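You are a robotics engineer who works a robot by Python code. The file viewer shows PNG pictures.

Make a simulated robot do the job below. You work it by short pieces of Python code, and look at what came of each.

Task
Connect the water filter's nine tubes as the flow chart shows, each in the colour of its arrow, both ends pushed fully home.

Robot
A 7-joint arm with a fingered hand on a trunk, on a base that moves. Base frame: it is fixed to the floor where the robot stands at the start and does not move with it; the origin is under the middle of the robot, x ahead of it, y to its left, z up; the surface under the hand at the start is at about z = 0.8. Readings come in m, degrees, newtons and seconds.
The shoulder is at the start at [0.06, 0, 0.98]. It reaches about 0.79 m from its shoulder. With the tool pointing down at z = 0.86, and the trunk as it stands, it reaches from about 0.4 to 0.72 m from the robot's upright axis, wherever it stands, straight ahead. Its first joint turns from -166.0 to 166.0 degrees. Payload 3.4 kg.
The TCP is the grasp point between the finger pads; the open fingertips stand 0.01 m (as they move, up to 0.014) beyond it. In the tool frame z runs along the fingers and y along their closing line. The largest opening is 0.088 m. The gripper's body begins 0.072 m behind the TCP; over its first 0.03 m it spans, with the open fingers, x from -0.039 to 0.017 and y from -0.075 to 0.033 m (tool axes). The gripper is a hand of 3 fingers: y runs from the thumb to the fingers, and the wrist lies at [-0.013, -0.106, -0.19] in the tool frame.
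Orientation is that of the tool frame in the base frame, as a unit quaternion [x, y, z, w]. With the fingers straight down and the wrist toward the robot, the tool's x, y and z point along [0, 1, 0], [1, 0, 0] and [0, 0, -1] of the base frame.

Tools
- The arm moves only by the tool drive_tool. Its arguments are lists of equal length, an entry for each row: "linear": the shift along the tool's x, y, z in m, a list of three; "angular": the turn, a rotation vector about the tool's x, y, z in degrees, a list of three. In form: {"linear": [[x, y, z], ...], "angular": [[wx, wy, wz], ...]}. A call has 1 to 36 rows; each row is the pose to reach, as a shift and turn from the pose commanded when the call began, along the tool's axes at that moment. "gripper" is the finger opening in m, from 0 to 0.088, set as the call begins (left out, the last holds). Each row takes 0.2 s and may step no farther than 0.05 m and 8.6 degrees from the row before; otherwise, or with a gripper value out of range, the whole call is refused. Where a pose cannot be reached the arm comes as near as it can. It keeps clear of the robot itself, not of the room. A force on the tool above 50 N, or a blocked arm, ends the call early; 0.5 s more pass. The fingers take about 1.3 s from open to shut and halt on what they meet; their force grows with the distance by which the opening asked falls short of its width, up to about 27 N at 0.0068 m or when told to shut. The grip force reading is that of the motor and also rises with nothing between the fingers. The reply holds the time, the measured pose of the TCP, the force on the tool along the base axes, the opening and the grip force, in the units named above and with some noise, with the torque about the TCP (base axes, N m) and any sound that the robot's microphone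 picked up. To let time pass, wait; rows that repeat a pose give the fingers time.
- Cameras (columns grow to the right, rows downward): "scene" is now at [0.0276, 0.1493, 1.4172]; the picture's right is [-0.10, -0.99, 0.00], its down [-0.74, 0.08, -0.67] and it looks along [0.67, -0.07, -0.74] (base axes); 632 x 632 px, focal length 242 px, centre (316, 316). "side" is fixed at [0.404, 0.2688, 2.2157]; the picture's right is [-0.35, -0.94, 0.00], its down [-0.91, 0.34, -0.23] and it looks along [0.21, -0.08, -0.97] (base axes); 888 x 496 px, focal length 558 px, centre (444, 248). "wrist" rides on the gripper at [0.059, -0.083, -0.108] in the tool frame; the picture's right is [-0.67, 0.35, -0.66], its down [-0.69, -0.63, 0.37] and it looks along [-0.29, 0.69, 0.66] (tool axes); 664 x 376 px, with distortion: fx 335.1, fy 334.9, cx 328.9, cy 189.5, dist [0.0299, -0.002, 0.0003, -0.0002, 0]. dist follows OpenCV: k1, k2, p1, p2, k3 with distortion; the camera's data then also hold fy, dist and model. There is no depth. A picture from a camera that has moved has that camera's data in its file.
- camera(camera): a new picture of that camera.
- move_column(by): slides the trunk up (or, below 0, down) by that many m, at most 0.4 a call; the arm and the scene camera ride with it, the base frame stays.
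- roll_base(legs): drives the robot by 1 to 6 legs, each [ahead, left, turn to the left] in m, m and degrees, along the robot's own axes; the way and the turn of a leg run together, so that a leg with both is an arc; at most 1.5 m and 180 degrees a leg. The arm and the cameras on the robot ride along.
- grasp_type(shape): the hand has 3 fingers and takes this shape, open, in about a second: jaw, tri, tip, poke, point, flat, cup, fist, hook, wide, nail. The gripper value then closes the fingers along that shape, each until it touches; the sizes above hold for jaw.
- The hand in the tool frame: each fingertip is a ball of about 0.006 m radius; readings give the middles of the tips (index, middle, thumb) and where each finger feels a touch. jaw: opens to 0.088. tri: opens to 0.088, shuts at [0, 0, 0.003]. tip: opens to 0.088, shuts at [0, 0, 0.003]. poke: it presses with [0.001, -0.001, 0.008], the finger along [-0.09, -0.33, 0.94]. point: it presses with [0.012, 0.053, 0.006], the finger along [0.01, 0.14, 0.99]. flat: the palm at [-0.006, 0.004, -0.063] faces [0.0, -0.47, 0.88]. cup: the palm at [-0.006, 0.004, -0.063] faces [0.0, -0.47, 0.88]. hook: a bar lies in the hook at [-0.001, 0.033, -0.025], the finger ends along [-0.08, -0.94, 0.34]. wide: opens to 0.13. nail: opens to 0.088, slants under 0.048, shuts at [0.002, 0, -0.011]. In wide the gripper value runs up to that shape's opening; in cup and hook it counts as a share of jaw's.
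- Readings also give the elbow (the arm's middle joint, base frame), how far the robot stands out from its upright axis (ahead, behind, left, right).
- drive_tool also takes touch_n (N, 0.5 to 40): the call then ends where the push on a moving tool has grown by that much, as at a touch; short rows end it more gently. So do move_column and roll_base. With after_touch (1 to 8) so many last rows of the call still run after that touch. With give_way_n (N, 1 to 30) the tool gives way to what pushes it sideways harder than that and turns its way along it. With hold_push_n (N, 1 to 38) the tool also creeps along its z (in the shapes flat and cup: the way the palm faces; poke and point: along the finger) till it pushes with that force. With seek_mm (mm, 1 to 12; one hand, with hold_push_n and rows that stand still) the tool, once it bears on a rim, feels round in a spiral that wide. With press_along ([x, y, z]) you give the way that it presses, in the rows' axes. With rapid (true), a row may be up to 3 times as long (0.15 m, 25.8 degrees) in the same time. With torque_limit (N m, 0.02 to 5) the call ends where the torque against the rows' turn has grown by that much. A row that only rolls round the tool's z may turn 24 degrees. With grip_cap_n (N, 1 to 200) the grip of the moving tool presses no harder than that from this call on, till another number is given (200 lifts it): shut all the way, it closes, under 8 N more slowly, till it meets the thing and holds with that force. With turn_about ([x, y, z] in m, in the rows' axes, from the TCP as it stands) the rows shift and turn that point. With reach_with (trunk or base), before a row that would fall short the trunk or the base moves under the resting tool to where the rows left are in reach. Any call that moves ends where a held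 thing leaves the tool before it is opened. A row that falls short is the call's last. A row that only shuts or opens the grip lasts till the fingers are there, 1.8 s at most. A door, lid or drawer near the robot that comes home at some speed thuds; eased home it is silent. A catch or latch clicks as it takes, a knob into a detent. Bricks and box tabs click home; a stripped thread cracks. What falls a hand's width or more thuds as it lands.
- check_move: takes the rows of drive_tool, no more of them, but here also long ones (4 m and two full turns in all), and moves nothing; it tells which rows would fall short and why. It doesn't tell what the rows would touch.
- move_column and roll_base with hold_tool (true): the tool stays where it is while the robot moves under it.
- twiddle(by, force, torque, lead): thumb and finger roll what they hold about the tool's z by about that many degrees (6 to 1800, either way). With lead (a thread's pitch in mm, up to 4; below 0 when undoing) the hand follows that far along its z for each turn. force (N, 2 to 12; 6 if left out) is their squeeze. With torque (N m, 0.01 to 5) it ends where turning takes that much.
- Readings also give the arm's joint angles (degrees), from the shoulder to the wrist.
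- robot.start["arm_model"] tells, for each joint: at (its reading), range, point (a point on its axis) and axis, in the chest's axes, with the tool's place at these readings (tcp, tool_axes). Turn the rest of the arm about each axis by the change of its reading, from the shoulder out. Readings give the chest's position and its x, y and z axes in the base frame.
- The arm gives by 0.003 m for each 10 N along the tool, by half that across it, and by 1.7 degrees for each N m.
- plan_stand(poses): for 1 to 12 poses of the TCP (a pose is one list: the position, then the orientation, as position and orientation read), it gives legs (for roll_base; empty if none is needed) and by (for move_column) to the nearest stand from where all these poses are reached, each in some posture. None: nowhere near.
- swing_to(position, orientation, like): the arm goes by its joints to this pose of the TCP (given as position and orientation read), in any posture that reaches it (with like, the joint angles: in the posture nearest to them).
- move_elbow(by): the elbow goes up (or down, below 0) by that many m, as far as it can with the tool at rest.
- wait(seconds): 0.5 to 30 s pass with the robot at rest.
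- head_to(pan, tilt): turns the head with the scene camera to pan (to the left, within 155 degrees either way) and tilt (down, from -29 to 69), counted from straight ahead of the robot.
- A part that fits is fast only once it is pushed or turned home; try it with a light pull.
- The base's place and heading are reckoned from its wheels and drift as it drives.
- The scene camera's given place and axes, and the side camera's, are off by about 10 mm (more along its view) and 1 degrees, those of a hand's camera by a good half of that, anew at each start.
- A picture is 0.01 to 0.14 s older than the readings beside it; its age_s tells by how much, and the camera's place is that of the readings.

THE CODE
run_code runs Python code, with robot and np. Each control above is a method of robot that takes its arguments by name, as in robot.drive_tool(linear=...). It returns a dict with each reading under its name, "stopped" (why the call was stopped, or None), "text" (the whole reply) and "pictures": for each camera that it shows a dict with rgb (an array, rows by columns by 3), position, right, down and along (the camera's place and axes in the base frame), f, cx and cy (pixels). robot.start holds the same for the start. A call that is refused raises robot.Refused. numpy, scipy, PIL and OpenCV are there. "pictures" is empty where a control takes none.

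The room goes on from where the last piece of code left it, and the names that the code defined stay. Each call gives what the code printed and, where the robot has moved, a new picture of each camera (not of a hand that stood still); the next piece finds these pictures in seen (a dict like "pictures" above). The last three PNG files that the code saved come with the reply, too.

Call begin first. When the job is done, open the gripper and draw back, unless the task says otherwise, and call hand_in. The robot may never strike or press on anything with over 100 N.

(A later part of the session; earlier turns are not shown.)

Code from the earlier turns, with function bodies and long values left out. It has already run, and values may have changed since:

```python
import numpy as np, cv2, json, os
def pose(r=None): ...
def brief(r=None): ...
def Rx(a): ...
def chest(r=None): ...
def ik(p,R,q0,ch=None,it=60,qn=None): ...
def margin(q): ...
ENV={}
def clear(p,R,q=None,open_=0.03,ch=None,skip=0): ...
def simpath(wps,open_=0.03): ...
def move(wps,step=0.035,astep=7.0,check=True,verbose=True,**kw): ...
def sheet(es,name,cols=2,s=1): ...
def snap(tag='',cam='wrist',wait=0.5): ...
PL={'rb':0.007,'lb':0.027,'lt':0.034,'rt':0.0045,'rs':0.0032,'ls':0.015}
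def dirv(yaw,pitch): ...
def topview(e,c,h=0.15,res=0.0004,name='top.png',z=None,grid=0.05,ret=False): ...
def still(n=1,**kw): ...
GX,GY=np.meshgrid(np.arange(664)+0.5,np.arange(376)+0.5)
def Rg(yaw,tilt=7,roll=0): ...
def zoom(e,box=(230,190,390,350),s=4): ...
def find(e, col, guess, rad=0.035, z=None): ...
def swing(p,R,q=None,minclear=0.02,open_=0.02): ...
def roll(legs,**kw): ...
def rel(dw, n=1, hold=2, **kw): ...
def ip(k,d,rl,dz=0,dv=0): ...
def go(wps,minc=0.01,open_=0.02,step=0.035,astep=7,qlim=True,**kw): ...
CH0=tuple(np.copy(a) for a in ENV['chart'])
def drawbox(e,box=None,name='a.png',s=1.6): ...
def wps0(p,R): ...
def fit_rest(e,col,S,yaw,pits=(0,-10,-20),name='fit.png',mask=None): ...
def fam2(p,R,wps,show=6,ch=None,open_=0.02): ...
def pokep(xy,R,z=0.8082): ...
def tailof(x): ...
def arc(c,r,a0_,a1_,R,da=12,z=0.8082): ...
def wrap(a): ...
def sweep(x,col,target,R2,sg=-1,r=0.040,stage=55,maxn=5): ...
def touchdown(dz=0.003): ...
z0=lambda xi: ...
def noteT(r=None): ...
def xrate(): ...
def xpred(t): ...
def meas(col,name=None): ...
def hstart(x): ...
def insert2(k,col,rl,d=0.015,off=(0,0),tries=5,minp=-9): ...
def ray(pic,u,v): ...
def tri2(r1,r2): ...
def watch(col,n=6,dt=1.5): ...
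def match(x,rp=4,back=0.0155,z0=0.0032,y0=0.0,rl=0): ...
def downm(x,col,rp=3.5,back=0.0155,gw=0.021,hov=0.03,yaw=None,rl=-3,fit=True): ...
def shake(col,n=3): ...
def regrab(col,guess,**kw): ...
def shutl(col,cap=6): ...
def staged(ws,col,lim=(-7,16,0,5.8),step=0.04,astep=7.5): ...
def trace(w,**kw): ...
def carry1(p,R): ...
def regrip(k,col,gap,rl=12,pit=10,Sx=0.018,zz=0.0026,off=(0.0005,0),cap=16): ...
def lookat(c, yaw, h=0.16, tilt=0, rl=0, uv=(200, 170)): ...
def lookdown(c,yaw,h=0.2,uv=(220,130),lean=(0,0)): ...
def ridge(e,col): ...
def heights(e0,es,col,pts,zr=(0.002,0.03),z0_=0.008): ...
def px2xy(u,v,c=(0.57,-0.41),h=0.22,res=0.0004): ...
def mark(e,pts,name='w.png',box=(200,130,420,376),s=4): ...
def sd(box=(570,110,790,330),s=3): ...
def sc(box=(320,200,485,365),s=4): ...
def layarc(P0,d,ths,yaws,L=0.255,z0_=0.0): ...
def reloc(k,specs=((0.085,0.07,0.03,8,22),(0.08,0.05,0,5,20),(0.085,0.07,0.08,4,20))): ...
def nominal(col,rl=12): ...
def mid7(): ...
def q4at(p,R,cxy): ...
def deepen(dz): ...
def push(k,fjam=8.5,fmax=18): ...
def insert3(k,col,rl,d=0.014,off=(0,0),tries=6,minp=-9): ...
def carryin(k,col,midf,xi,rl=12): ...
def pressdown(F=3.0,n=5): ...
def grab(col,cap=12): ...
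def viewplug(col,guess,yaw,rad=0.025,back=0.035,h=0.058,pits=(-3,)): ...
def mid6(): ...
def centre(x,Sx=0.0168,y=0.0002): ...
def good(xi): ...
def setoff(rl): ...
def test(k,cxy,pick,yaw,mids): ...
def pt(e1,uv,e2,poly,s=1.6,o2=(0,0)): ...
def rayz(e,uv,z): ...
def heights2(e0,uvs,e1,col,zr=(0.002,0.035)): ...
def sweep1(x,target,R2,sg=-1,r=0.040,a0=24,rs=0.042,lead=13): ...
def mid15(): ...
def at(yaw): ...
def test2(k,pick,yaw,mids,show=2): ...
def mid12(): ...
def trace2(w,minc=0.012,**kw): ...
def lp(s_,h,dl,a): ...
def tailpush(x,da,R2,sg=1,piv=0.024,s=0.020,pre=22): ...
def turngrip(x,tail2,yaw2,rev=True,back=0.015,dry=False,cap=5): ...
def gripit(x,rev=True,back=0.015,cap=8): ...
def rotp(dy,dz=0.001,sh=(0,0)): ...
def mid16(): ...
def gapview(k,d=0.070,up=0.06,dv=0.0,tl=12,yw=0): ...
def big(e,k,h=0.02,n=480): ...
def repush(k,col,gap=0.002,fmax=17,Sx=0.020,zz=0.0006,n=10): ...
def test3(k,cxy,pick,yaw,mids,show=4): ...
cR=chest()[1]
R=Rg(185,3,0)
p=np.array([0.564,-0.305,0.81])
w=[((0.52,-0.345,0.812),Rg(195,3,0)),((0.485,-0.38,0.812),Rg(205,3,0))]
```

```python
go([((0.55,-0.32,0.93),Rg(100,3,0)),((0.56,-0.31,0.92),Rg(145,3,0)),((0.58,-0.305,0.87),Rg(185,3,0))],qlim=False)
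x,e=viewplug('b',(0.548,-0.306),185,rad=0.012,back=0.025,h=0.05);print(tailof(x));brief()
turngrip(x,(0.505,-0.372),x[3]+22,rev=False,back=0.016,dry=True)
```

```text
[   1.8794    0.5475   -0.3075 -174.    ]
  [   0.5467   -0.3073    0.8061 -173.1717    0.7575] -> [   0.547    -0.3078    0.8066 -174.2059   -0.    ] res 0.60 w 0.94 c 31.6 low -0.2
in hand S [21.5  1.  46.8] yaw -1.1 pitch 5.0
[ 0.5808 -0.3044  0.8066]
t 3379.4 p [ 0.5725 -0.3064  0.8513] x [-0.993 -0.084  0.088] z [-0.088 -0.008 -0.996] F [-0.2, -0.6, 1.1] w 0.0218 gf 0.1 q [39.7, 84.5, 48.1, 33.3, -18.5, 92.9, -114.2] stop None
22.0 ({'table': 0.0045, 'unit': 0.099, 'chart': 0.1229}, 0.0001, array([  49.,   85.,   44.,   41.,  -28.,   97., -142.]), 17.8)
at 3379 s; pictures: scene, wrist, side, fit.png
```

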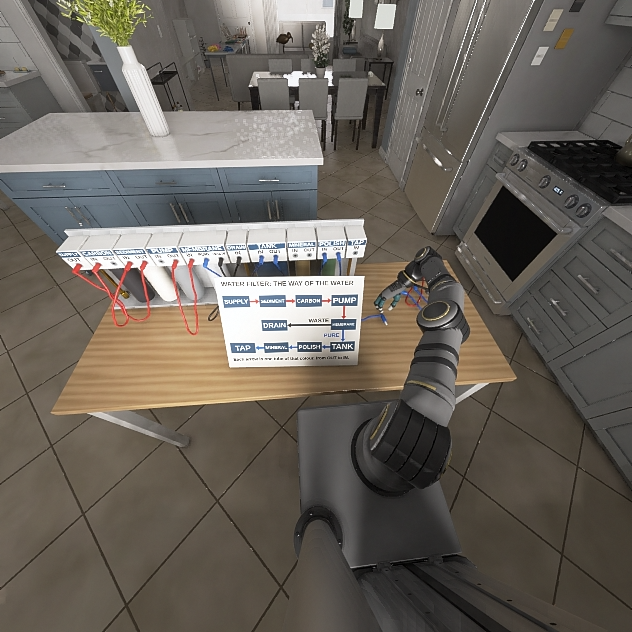

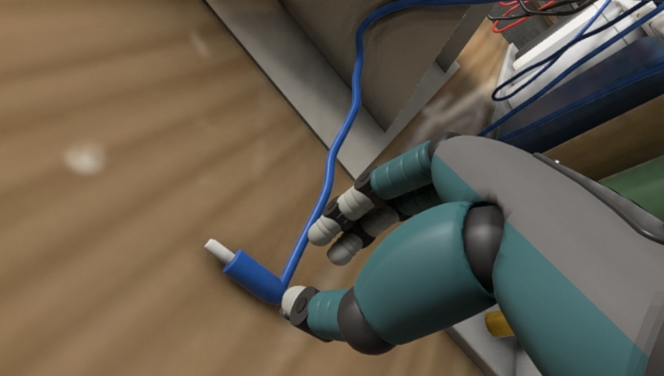

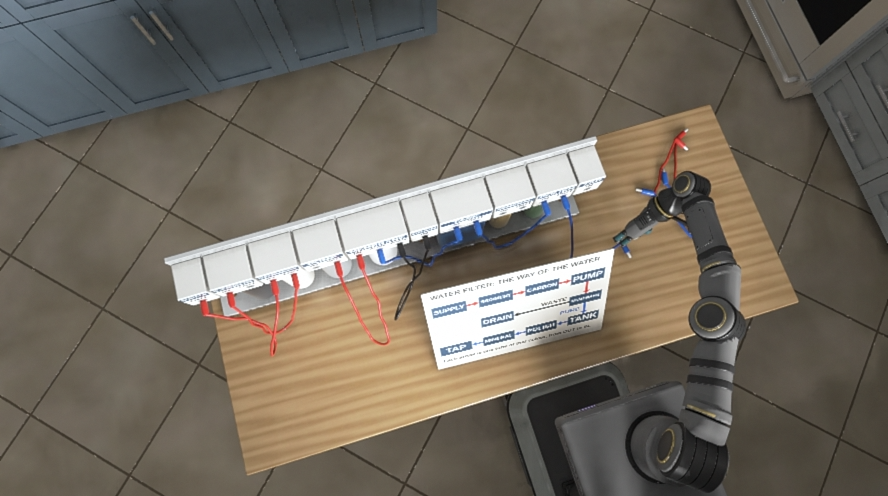

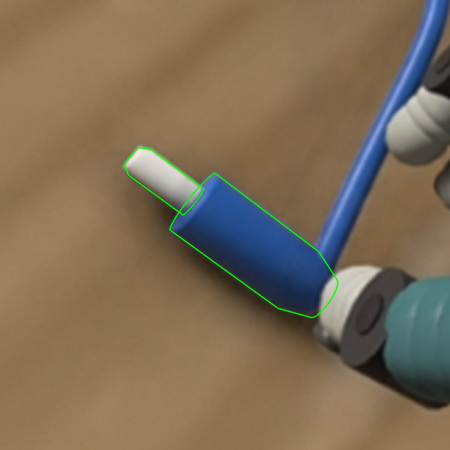

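```python
e=turngrip(x,(0.505,-0.372),x[3]+22,rev=False,back=0.0115,cap=6)
topview(e,(0.49,-0.36),h=0.07,res=0.0002,grid=0.02);brief()
```

```text
22.0 ({'table': 0.0045, 'unit': 0.1032, 'chart': 0.1208}, 0.0002, array([  50.,   84.,   44.,   42.,  -28.,   97., -142.]), 18.3)
z 0.81
[[0.0032, 0.0072, 0.004], [-0.0089, 0.0052, 0.0042], [0.0002, -0.0073, 0.0034]] 0.0083
t 3393.5 p [ 0.4859 -0.3817  0.84  ] x [-0.887 -0.459  0.049] z [-0.045 -0.019 -0.999] F [0.4, -0.1, 0.3] w 0.0213 gf 0.1 q [51.6, 79.6, 43.5, 46.2, -25.7, 97.6, -141.2] stop None
at 3393 s; pictures: scene, wrist, side, a.png, top.png
```

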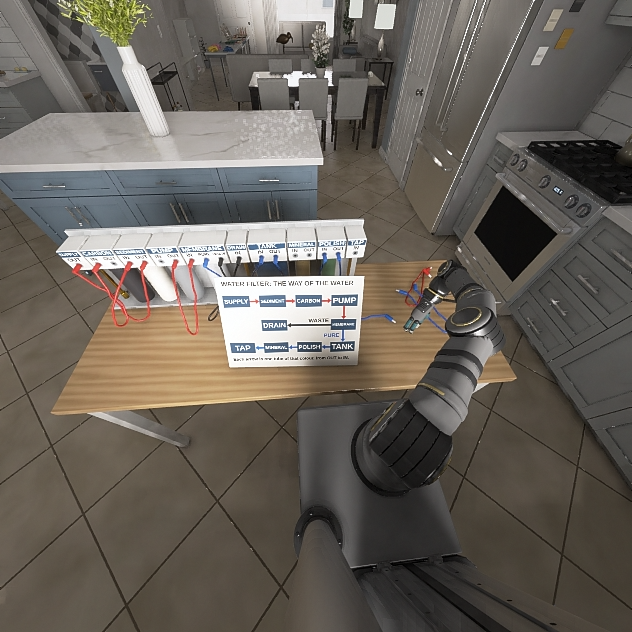

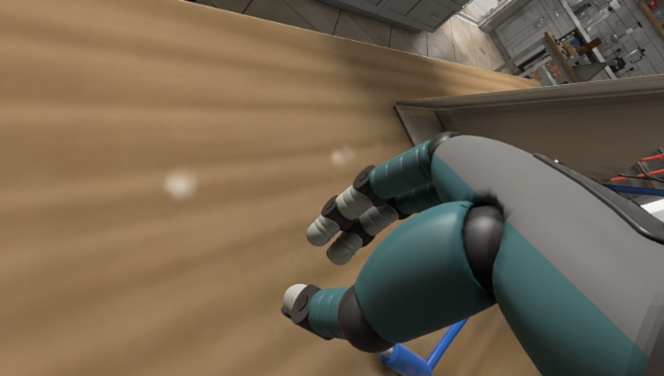

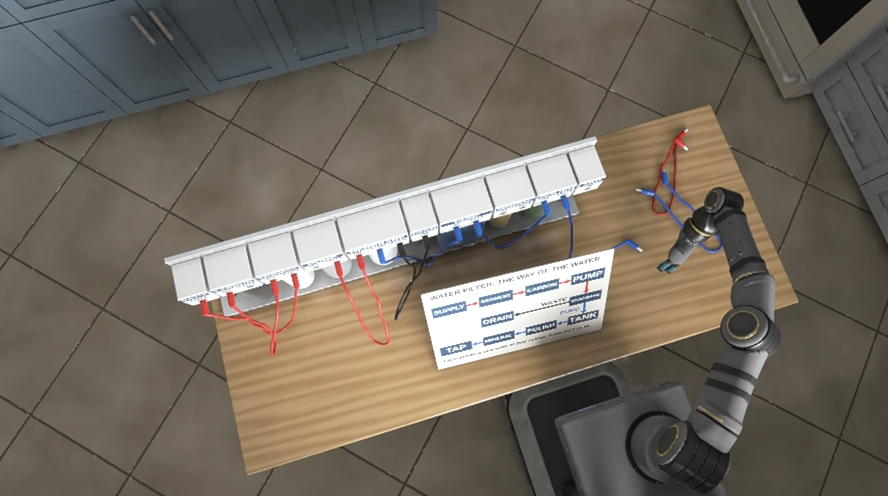

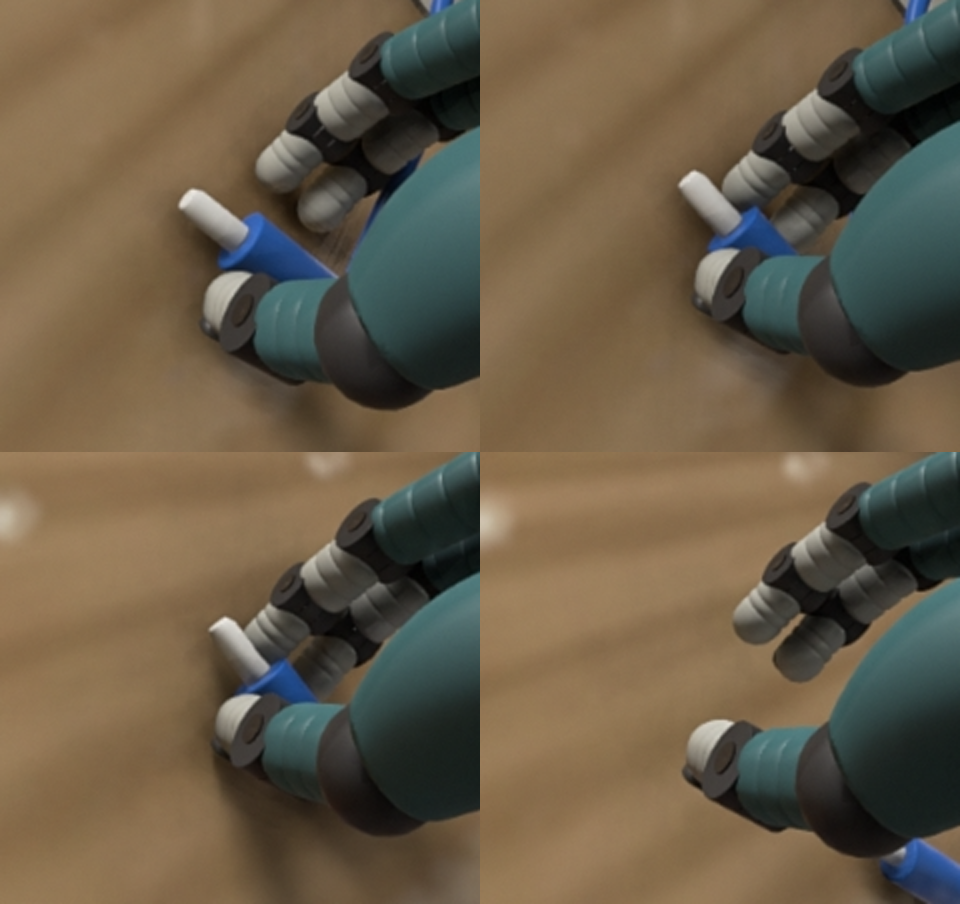

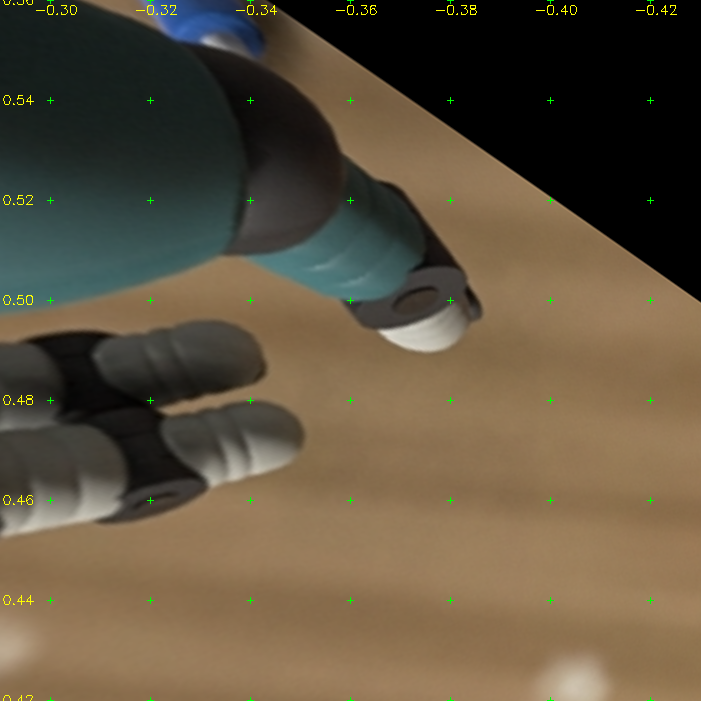

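```python
go([((0.50,-0.38,0.88),Rg(195,3,0)),((0.56,-0.34,0.88),Rg(165,3,0))],qlim=False)
e=snap();b=find(e,'b',(0.553,-0.335),rad=0.03);print(b);x=fit_rest(e,'b',b[1:3],b[3],pits=(-3,),mask=GX<352);tl=tailof(x);print(tl)
def scanpick(p,R,cxy):
    ch=(np.r_[cxy,1.105],cR);out=[]
    d=np.array(p)[:2]-cxy;az=-np.degrees(np.arctan2(d[1],d[0]-0.06))
    for s in(-20,0,20,40,60,75):
        for q5,q6,q7 in((-s,70,130),(-s,70,-120),(-s-30,40,100)):
            q,er=ik(p,R,[az+0.4*s,70,s,60,q5,q6,q7],ch,it=50)
            if er<1e-3 and margin(q)>10: out.append((clear(p,R,q,0.02,ch)['chart'],q.round(0).tolist()));break
    return max(out) if out else None
for cxy in ((0.068,-0.03),(0.066,-0.055)):
    print(cxy,q4at(*ip(13,-0.018,12),cxy))
    for yaw in (-75,-60,-45,-30,0,30,180):
        p=np.r_[(tl+0.018*dirv(yaw,0))[:2],0.81];print('  ',yaw,scanpick(p,Rg(yaw,5.5,0)@Rx(-1.5),np.array(cxy)))
```

```text
(1.7958109378814697, np.float64(0.551), np.float64(-0.3355), -144)
  [   0.5505   -0.3361    0.807  -144.2732   -1.1293] -> [   0.5506   -0.336     0.8068 -144.8889   -0.7197] res 0.33 w 0.91 c 15.7 low -0.0
in hand S [ 4.2  2.5 72.5] yaw -50.0 pitch 2.9
[ 0.5784 -0.3165  0.8072]
(0.068, -0.03) (np.float64(38.0), 0.0001)
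   -75 None
   -60 None
   -45 (-0.0314, [32.0, 89.0, 50.0, 34.0, -87.0, 91.0, 135.0])
   -30 (-0.0242, [40.0, 82.0, 49.0, 55.0, -93.0, 83.0, 134.0])
   0 (-0.0295, [52.0, 74.0, 50.0, 80.0, -105.0, 66.0, 125.0])
   30 (-0.015, [64.0, 71.0, 52.0, 93.0, -119.0, 48.0, 108.0])
   180 None
(0.066, -0.055) (np.float64(30.0), 0.0001)
   -75 None
   -60 None
   -45 (-0.0212, [32.0, 87.0, 50.0, 41.0, -86.0, 92.0, 140.0])
   -30 (-0.0195, [39.0, 81.0, 50.0, 59.0, -92.0, 84.0, 138.0])
   0 (-0.0272, [50.0, 73.0, 50.0, 82.0, -105.0, 68.0, 128.0])
   30 (-0.015, [61.0, 70.0, 52.0, 96.0, -119.0, 50.0, 112.0])
   180 None
at 3396 s; pictures: scene, wrist, side, fit.png
```

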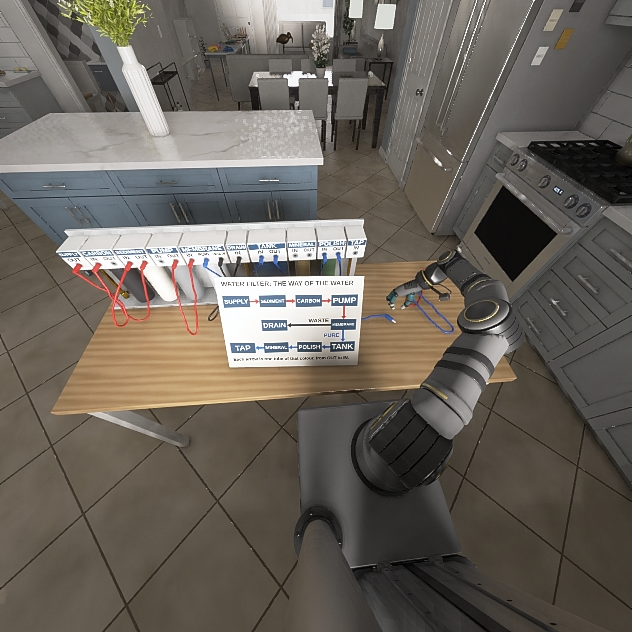

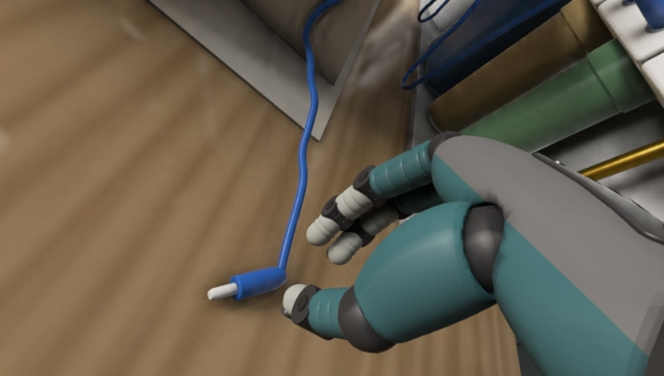

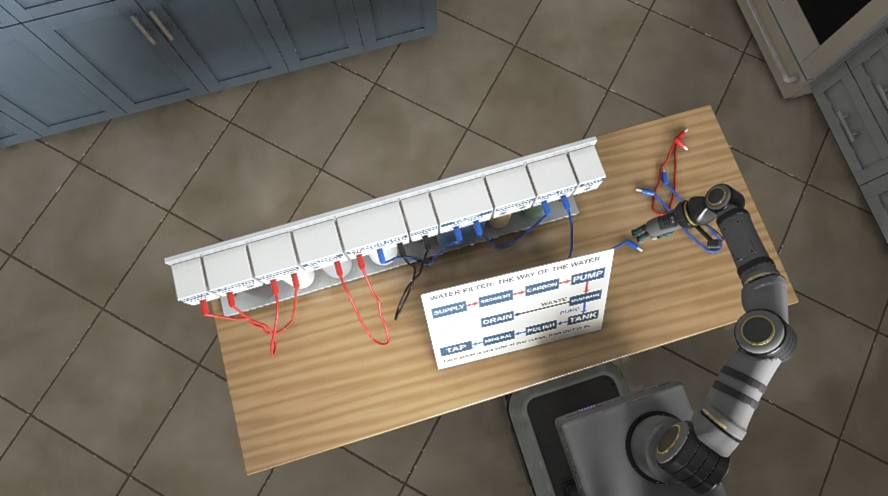

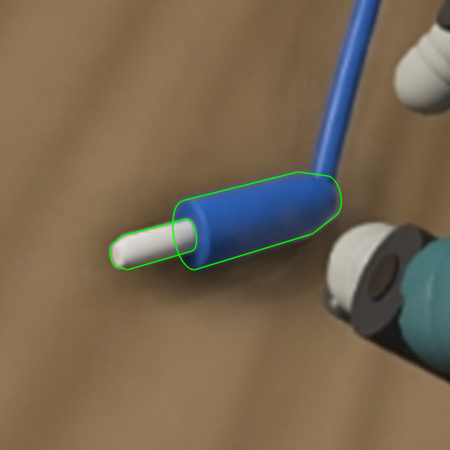

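```python
print(ENV['chart'],CH0)
def edgeposeR(s=0.10,al=35,depth=0.017,box=None):
    cc,cRm,chs=box or ENV['chart'];c0,c1,c2=cRm.T
    E=cc-c0*chs[0]+c1*(s-chs[1]);z=np.cos(np.radians(al))*c0-np.sin(np.radians(al))*c1;y=c2
    return E+c0*depth-z*0.003,np.c_[np.cross(y,z),y,z]
pC,RC=edgeposeR();print(pC,RC,np.linalg.det(RC))
c0=ENV['chart'][1][:,0]
qs=fam2(pC-RC[:,2]*0.08,RC,[(pC,RC),(pC+c0*0.08,RC)],show=5,open_=0.045)
```

```text
(array([0.491 , 0.0339, 0.932 ]), array([[ 0.116 ,  0.4936,  0.8619],
       [ 0.9932, -0.0577, -0.1007],
       [ 0.    ,  0.8678, -0.4969]]), array([0.2125, 0.1521, 0.003 ])) (array([0.5226, 0.0374, 0.932 ]), array([[ 0.27  ,  0.4785,  0.8356],
       [ 0.9629, -0.1342, -0.2343],
       [ 0.    ,  0.8678, -0.4969]]), array([0.2125, 0.1521, 0.003 ]))
[ 0.4432 -0.1598  0.8883] [[ 0.4709  0.8619 -0.1881]
 [ 0.5225 -0.1007  0.8467]
 [ 0.7109 -0.4969 -0.4977]] 1.0000000000000002
22.1 [ 41.  33.   3. 113.  53.  59. -42.] -> [ 34.  32.  17. 131.  76.  38. -55.] step 4 marg 16 chart -0.018 em 0.0000
22.1 [ 20.  35. -21. 113.  65.  68. -48.] -> [  9.  31.  -9. 131.  86.  49. -58.] step 3 marg 16 chart -0.018 em 0.0000
22.9 [ 63.  37.  27. 113.  39.  51. -33.] -> [ 59.  41.  42. 131.  57.  24. -44.] step 4 marg 16 chart -0.018 em 0.0000
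23.1 [ -3.  46. -49. 113.  80.  83. -53.] -> [-21.  39. -39. 131.  97.  66. -57.] step 3 marg 16 chart -0.018 em 0.0000
23.7 [ 87.  52.  56. 113.   6.  44.  -9.] -> [ 75.  55.  57. 131.   9.  15.  -4.] step 4 marg 16 chart -0.018 em 0.0000
at 3396 s; pictures: none, as the robot has not moved
```

```python
go([((0.52,-0.36,0.95),Rg(140,3,0))],qlim=False)
still(3,gripper=0.045)
w=[(pC-RC[:,2]*0.13+[0,0,0.02],RC),(pC-RC[:,2]*0.08,RC)];print(simpath(w,0.045))
go(w,qlim=False,open_=0.045);e=snap();drawbox(e);brief()
```

```text
({'table': 0.104, 'unit': 0.15, 'chart': 0.0453}, 0.0, array([ 74.,  41.,  40., 113.,  28.,  47., -25.]), 34.1)
t 3402.6 p [ 0.4613 -0.2283  0.9281] x [0.473 0.521 0.71 ] z [-0.194  0.848 -0.493] F [1.2, -0.8, 0.2] w 0.0444 gf 0.2 q [73.5, 42.2, 40.0, 111.7, 26.7, 47.3, -23.9] stop None
at 3403 s; pictures: scene, wrist, side, a.png
```

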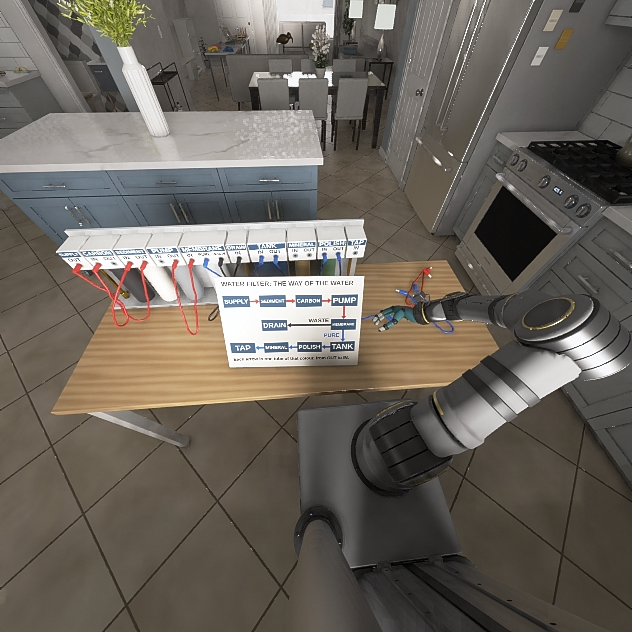

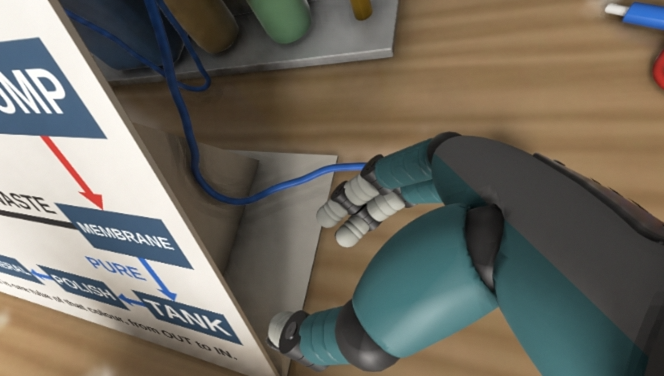

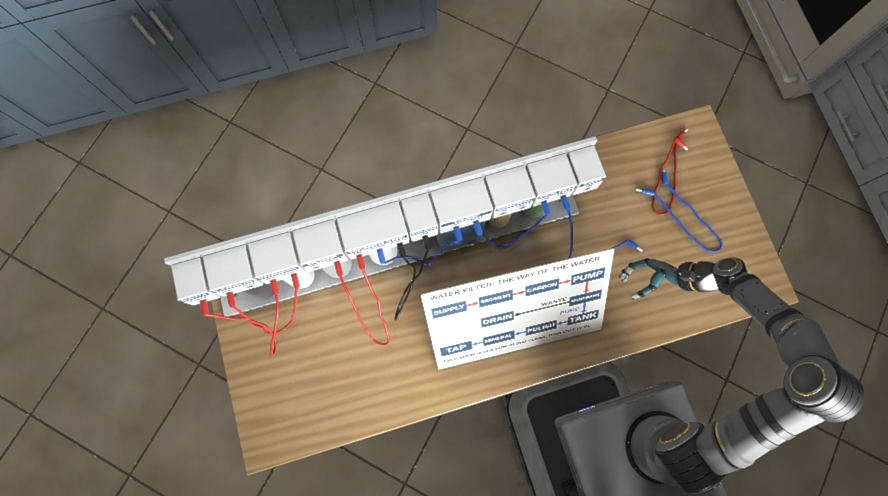

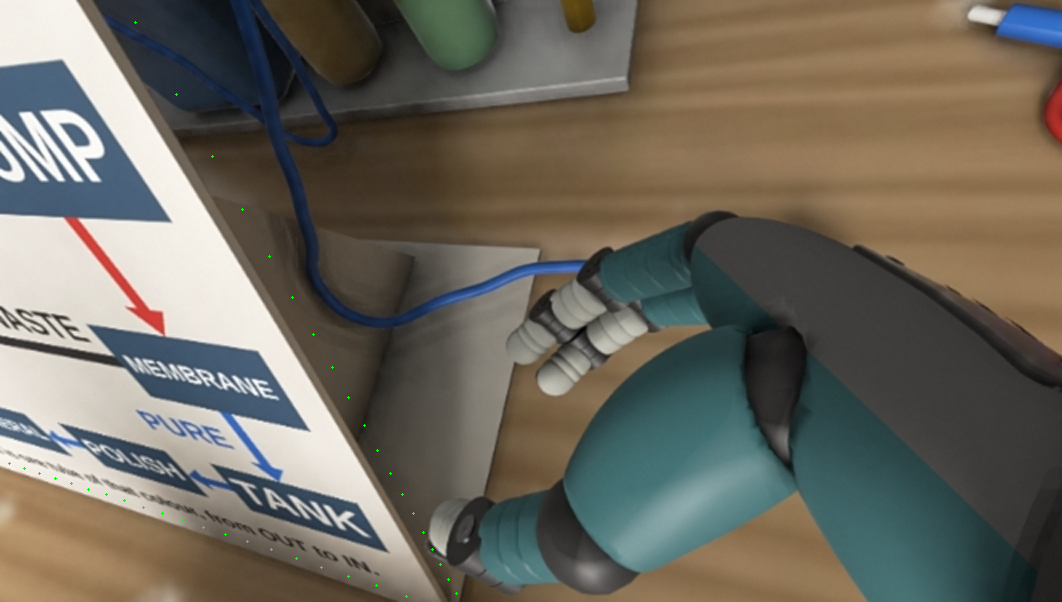

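```python
CH1=ENV['chart']
r=move([(pC-RC[:,2]*0.035,RC)],step=0.02,verbose=False)
r=move([(pC+[0,0.004,0],RC)],step=0.006,touch_n=3);assert not r['stopped']
r=still(4,gripper=0.0,grip_cap_n=8);r=still(3);print(r.get('touch'),r['width'],r.get('mean force'))
e=snap();ims=[e['pic']['rgb']]
for i in range(4):
    r=rel(np.array([0.001,0.02,0]),4,2,touch_n=8);print(r['stopped'],r.get('mean force'),r['wrist_force'],r['width'],pose()[0])
    if r['stopped']: break
e=snap();ims.append(e['pic']['rgb']);sheet(ims,'a.png',2)
```

```text
t 3405.9 p [ 0.4409 -0.153   0.891 ] x [0.468 0.527 0.709] z [-0.196  0.845 -0.498] F [-0.9, 0.4, -0.9] w 0.0444 gf 0.1 q [73.5, 44.5, 44.2, 125.5, 31.6, 31.5, -29.8] stop None
[[0.0058, 0.0004, 0.0038], [-0.0089, 0.0001, 0.0028], [-0.0005, -0.0017, 0.0027]] 0.0 [-0.08, -0.51, 0.21]
None [-0.34, -1.46, 0.43] [-0.1, -0.7, 0.2] 0.0003 [ 0.4429 -0.1334  0.8908]
None [-0.15, -0.91, 0.01] [-1.2, -0.7, -1.0] 0.0002 [ 0.4427 -0.1143  0.892 ]
None [0.19, -1.16, 1.01] [1.5, -1.6, 0.9] 0.0002 [ 0.445  -0.0953  0.8908]
None [-0.02, -1.63, 0.83] [0.3, -3.0, 0.7] 0.0002 [ 0.4457 -0.0742  0.8908]
at 3417 s; pictures: scene, wrist, side, a.png
```

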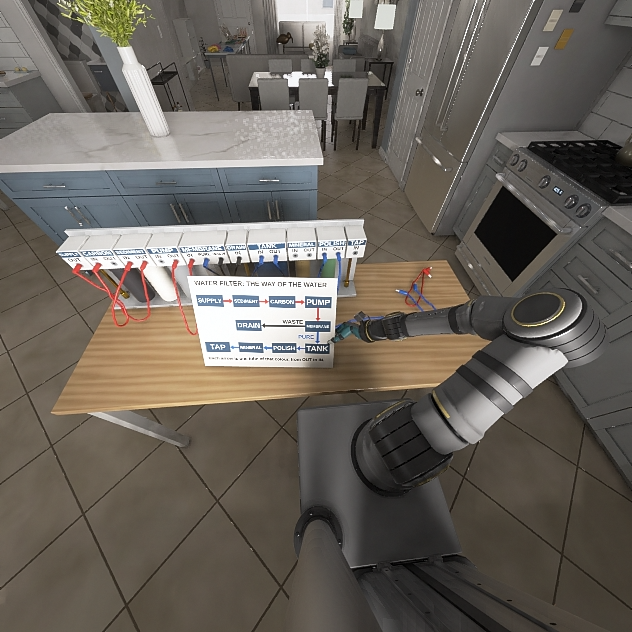

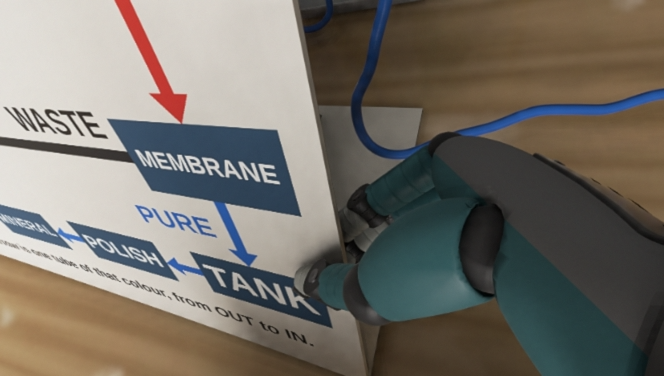

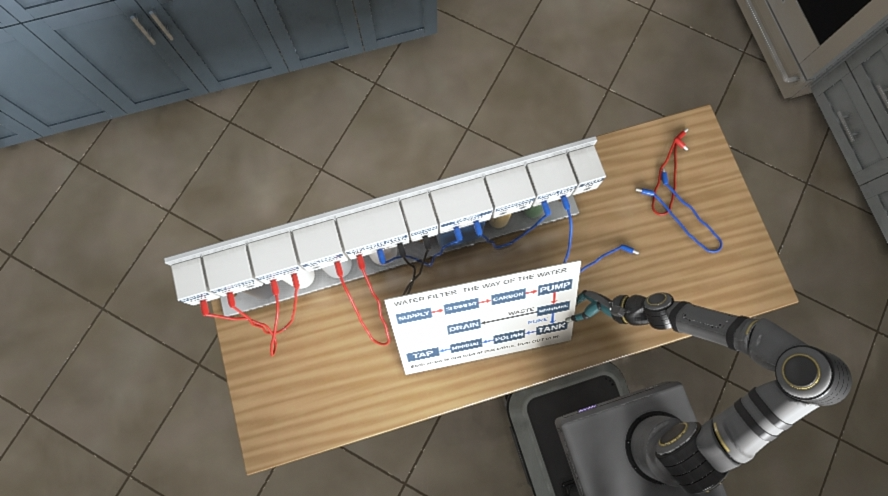

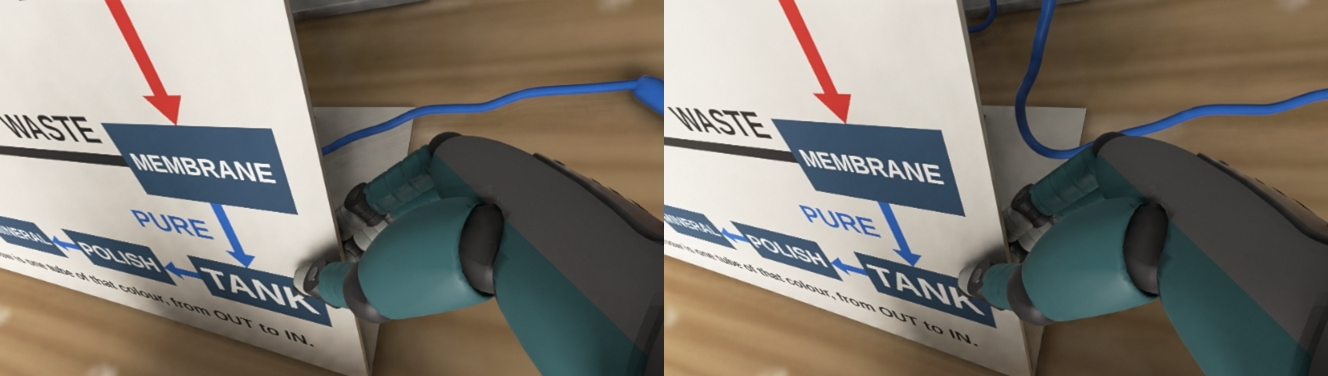

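```python
still(3,gripper=0.04);p,R=pose()
r=move([(p-R[:,2]*0.04,R),(p-R[:,2]*0.09+[0,0,0.01],R)],step=0.015,verbose=False,touch_n=4);assert not r['stopped']
ENV['chart']=(CH1[0]+np.array([0.004,0.079,0]),CH1[1],CH1[2])
e=snap();drawbox(e,name='b.png')
w=[(p-R[:,2]*0.15+[0,0,0.03],R),((0.52,-0.33,0.93),Rg(60,5,0))];print(simpath(w));go(w,qlim=False,gripper=0.021)
x,e=viewplug('b',(0.553,-0.325),55,rad=0.025,back=0.025,h=0.06);tl=tailof(x);print(tl);brief()
```

```text
({'table': 0.1242, 'unit': 0.1554, 'chart': 0.0567}, 0.0001, array([ 39.,  20.,  13., 122.,   3.,   1.,  -2.]), 25.4)
[   1.8709    0.547    -0.3215 -132.    ]
  [   0.5468   -0.3214    0.8076 -134.7045    2.6701] -> [   0.5472   -0.3216    0.8067 -133.9509    0.0304] res 0.41 w 0.98 c 24.0 low -0.1
in hand S [18.  -8.9 53.9] yaw -170.9 pitch -5.1
[ 0.5708 -0.2971  0.8067]
t 3428.5 p [ 0.5413 -0.3455  0.8588] x [0.57  0.817 0.09 ] z [ 0.051  0.074 -0.996] F [-0.3, 0.0, 0.4] w 0.0227 gf 0.0 q [29.2, 35.4, 3.8, 114.7, 9.9, -7.5, -3.1] stop None
at 3429 s; pictures: scene, wrist, side, b.png, fit.png
```

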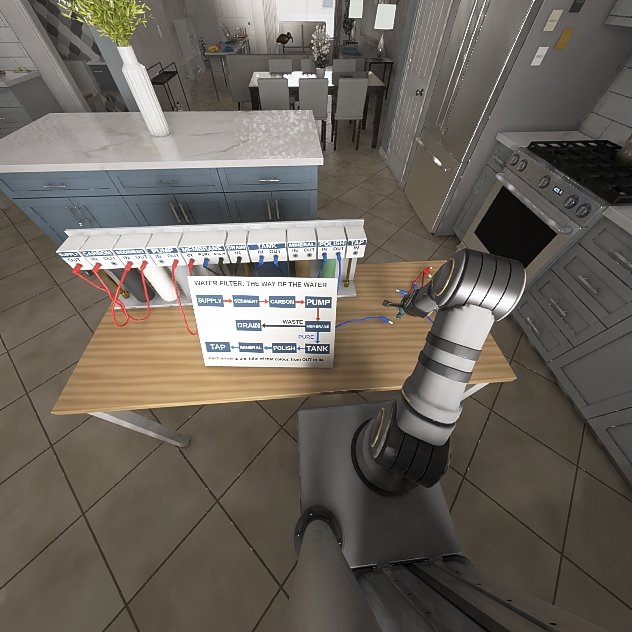

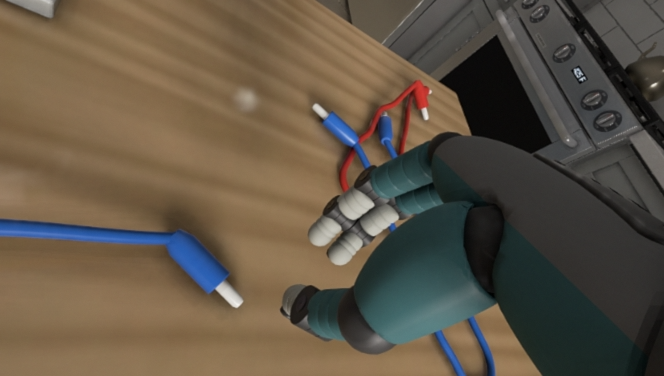

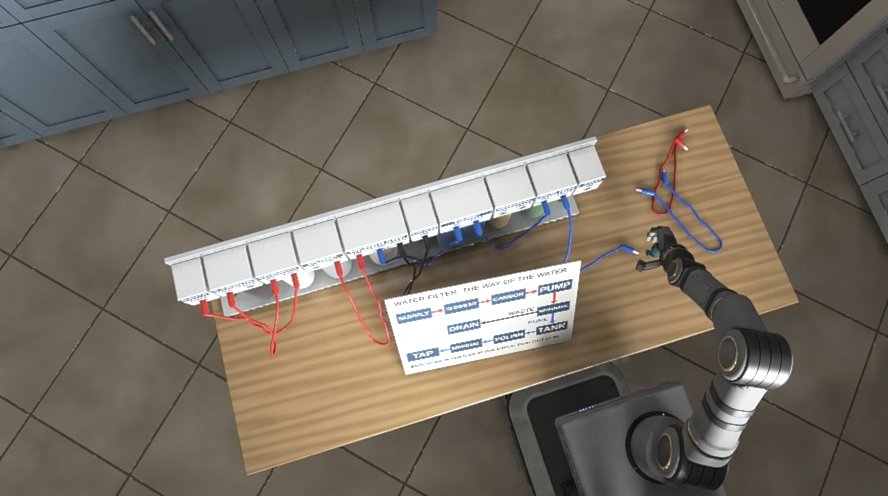

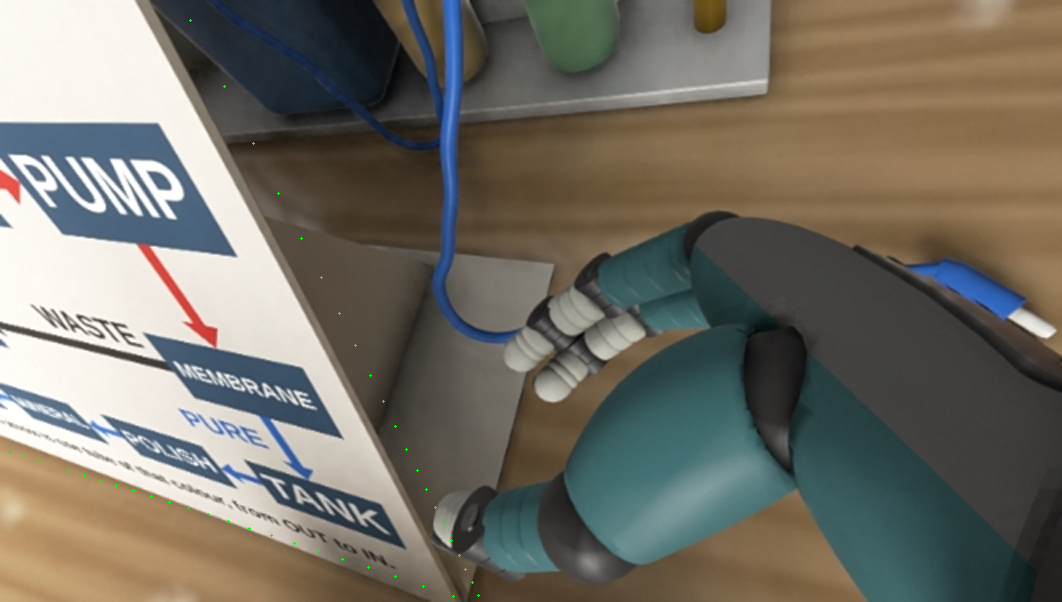

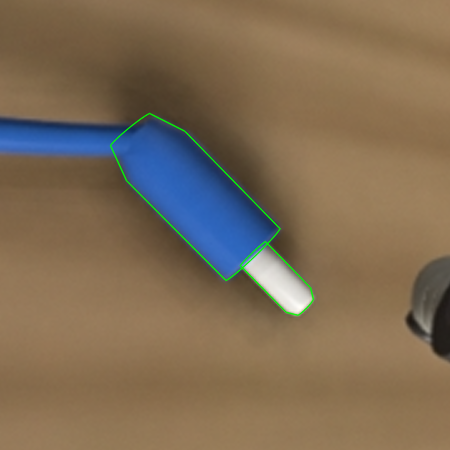

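```python
def turnpath(x,yaw2,h=0.06,tilt=25,back=0.015,sh=(0,0)):
    a=dirv(x[3],0);tl=tailof(np.r_[x[:4],0]);dy=yaw2-x[3];L=PL['lt']-back
    def P(y,z,t,f):
        R=Rg(y+180,3+t,0);c=np.r_[tl[:2]+f*np.array(sh),0.8068+z]+dirv(y,-t)*L;return c-R@np.array([0,0,0.0032]),R
    return [P(x[3],0.01,0,0),P(x[3]+0.1*dy,h,tilt,0.1)]+[P(x[3]+f*dy,h,tilt,f) for f in (0.3,0.5,0.7,0.85)]+[P(yaw2,0.015,0,1),P(yaw2,0.0008,0,1)]
w=turnpath(x,-20,sh=(-0.003,-0.004))
R=Rg(x[3]+180,3,0);p=x[:3]-dirv(x[3],0)*0.015;p[2]=0.81
for i in range(1,len(w)+1): print(simpath([(p,R)]+w[:i]))
```

```text
({'table': 0.0045, 'unit': 0.132, 'chart': 0.0939}, 0.0, array([  1.,  44., -16., 111.,  31.,  -9.,  -0.]), 33.4)
({'table': 0.0045, 'unit': 0.1285, 'chart': 0.0939}, 0.0002, array([ 70.,  51.,  42., 113., -17.,  -7.,   8.]), 32.7)
({'table': 0.0045, 'unit': 0.1197, 'chart': 0.0939}, 0.0002, array([ 82.,  72.,  60.,  98., -33.,  20., -10.]), 32.7)
({'table': 0.0045, 'unit': 0.1047, 'chart': 0.0939}, 0.0002, array([ 76.,  85.,  69.,  77., -34.,  48., -33.]), 32.7)
({'table': 0.0045, 'unit': 0.0875, 'chart': 0.0939}, 0.0002, array([ 59.,  91.,  73.,  48., -33.,  75., -53.]), 26.6)
({'table': 0.0045, 'unit': 0.0756, 'chart': 0.0939}, 0.0107, array([ 42.,  95.,  74.,  20., -34.,  96., -70.]), 17.9)
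({'table': 0.0045, 'unit': 0.0733, 'chart': 0.0939}, 0.0107, array([ 57.,  92.,  73.,  53., -42.,  73., -87.]), 15.8)
({'table': 0.0045, 'unit': 0.0733, 'chart': 0.0939}, 0.0107, array([ 56.,  93.,  72.,  52., -43.,  72., -89.]), 15.8)
at 3429 s; pictures: none, as the robot has not moved
```

```python
w=turnpath(x,-20,h=0.008,tilt=-22,sh=(-0.003,-0.004))
s=simpath([(p,R)]+w);print(s)
for i in range(1,len(w)+1): print(w[i-1][0].round(3),simpath([(p,R)]+w[:i])[2:])
if s[1]<0.002 and min(s[0].values())>0.002:
    pG,RG=gripit(x,cap=9);es=[snap()]
    move(w[:4],step=0.008,astep=6.5,verbose=False);es.append(snap())
    move(w[4:],step=0.008,astep=6.5,verbose=False);rel([0,0,-0.0005],1,0);es.append(snap())
    still(3,gripper=0.021);rel([0,0,0.03],3,0);es.append(snap())
    sheet([zoom(e_,(100,50,420,376),1.5) for e_ in es],'a.png',2);brief()
```

```text
({'table': 0.0045, 'unit': 0.0761, 'chart': 0.0325}, 0.0002, array([ 57.,  95.,  75.,  52., -46.,  74., -88.]), 22.9)
[ 0.557 -0.311  0.82 ] (array([  1.,  44., -16., 111.,  31.,  -9.,  -0.]), 33.4)
[ 0.562 -0.312  0.825] (array([-31.,  60., -46., 105.,  39.,   4.,  -5.]), 33.4)
[ 0.567 -0.315  0.825] (array([ -0.,  45., -17., 110.,  13., -13., -21.]), 33.4)
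[ 0.573 -0.315  0.825] (array([ 30.,  44.,   9., 109., -24., -14., -23.]), 33.4)
[ 0.578 -0.313  0.825] (array([ 68.,  63.,  50., 103., -64.,   7., -32.]), 33.4)
[ 0.581 -0.311  0.825] (array([ 79.,  84.,  69.,  94., -61.,  31., -65.]), 33.4)
[ 0.586 -0.308  0.825] (array([ 58.,  94.,  76.,  53., -46.,  74., -86.]), 24.5)
[ 0.586 -0.308  0.811] (array([ 57.,  95.,  75.,  52., -46.,  74., -88.]), 22.9)
pressed 2.4 z 0.8107 [None, [-0.0128, 0.015, 0.0106], None]
[[0.0047, 0.0068, 0.0029], [-0.0101, 0.0065, 0.0069], [0.0, -0.0067, 0.0023]] 0.0113
t 3446.1 p [ 0.5851 -0.3081  0.8413] x [-0.939  0.34   0.051] z [-0.047  0.02  -0.999] F [-0.6, -0.2, -0.2] w 0.0227 gf 0.1 q [58.5, 91.2, 75.8, 55.5, -44.5, 74.4, -85.0] stop None
at 3447 s; pictures: scene, wrist, side, a.png
```

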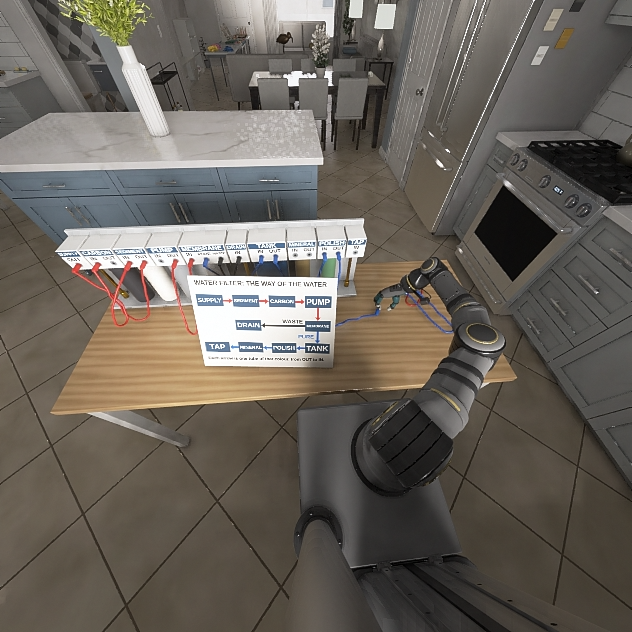

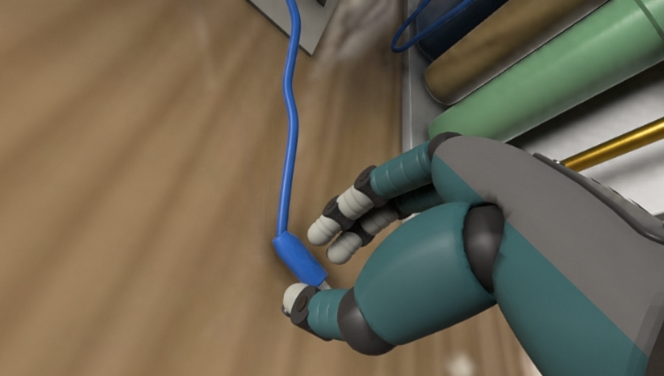

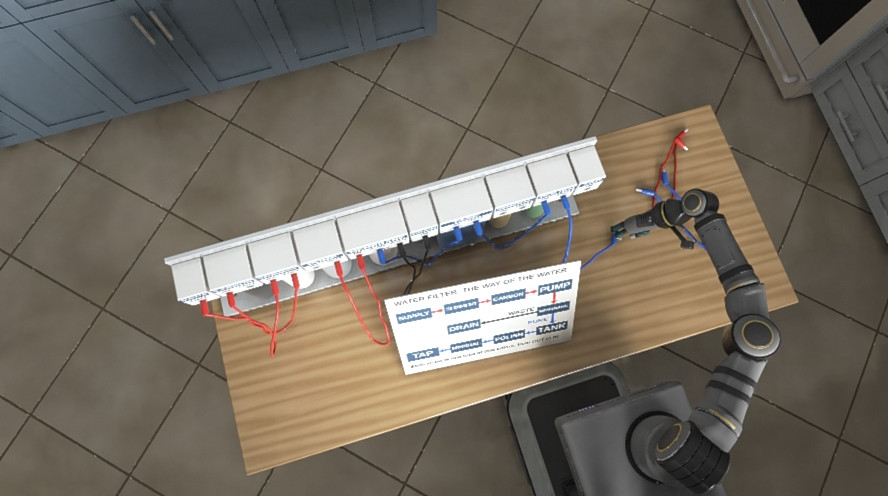

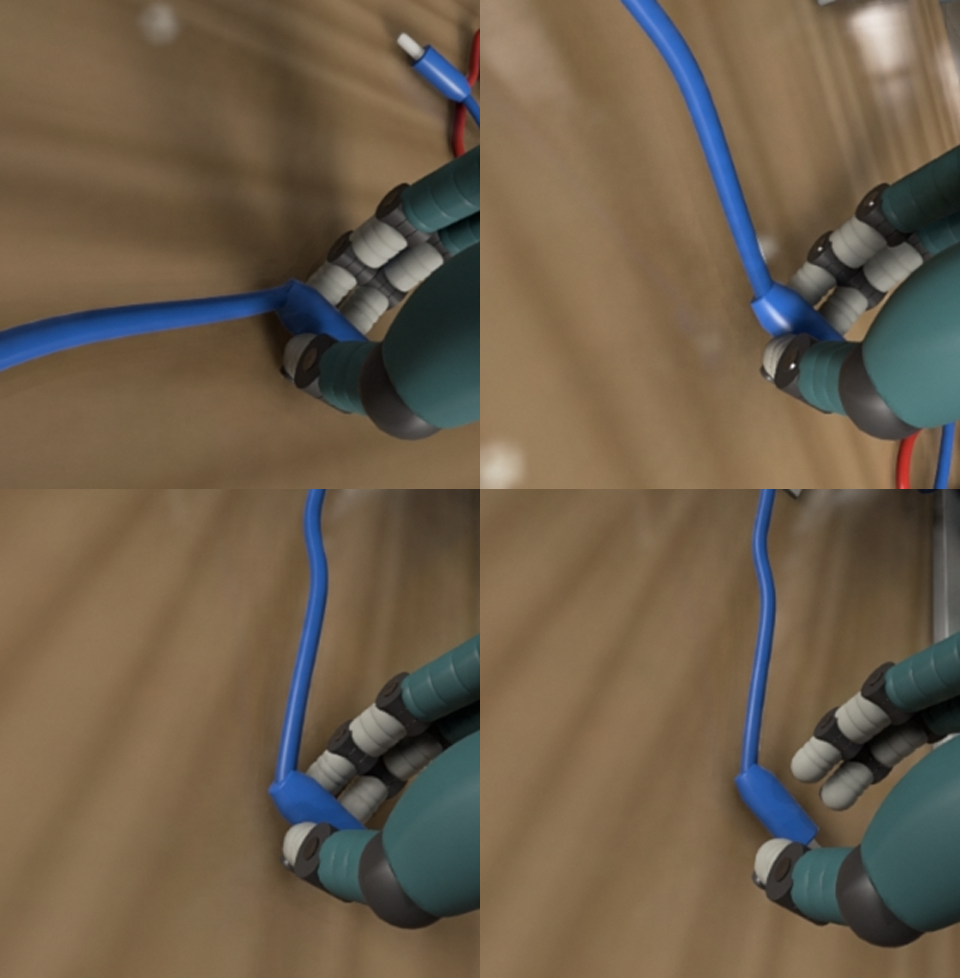

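```python
topview(es[-1],(0.58,-0.29),h=0.07,res=0.0002,grid=0.02)
w=[((0.56,-0.32,0.92),Rg(150,3,0)),((0.53,-0.33,1.02),Rg(100,3,0)),((0.52,-0.32,1.13),Rg(40,3,0))];print(simpath(w));go(w,qlim=False)
p=np.array([0.52,-0.25,1.18]);R=Rg(-10,5,0)
swing(p,R,q=ik(p,R,[15,13,20,83,-45,85,105])[0])
roll([[-0.008,0.0,0],[0,0.105,0],[0.012,0,0]])
cxy=chest()[0][:2];print(q4at(*ip(13,-0.018,12),cxy))
mids=[((0.59,-0.29,0.87),-27,0),((0.60,-0.28,0.99),-22,0),((0.605,-0.235,1.09),-15,4),((0.618,-0.13,1.10),-8,10),((0.625,-0.05,1.08),-4,12)]
test3(13,cxy,(0.59,-0.294),-28,mids)
```

```text
({'table': 0.0556, 'unit': 0.0833, 'chart': 0.1785}, 0.0001, array([124.,   5., 109., 106., -30.,  45.,  48.]), 29.9)
t 3457.8 p [ 0.5207 -0.2496  1.181 ] x [ 0.981 -0.173  0.086] z [ 0.085 -0.015 -0.996] F [-0.1, -0.1, 0.1] w 0.0227 gf 0.1 q [15.2, 10.8, 20.0, 83.9, -40.9, 90.1, 105.1] stop None
roll stop: None None
chest [ 0.0679 -0.0308  1.1065] hdg -2.72
(np.float64(38.0), 0.0001)
-- 13 [ 0.0679 -0.0308] (0.59, -0.294) -28
4.5 [ 31.  71.  29.  64. -73.  73. 138.] -> [  1.  62.  45.  38. -63.  97. 117.] step 14 marg 18 chart 0.015 em 0.0001
7.9 [ 33.  73.  34.  64. 103. -75. -41.] -> [  2.  63.  49.  38. 113. -98. -63.] step 14 marg 17 chart 0.018 em 0.0001
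12.8 [ 49.  95.  75.  64.  61. -98. -45.] -> [   7.   73.   81.   38.   83. -107.  -61.] step 14 marg 2 chart 0.031 em 0.0001
23.0 [  9.  67.  -8.  64. -37.  59. 127.] -> [-11.  57.   7.  38. -31.  90. 110.] step 14 marg 25 chart -0.015 em 0.0001
at 3461 s; pictures: scene, wrist, side, top.png
```

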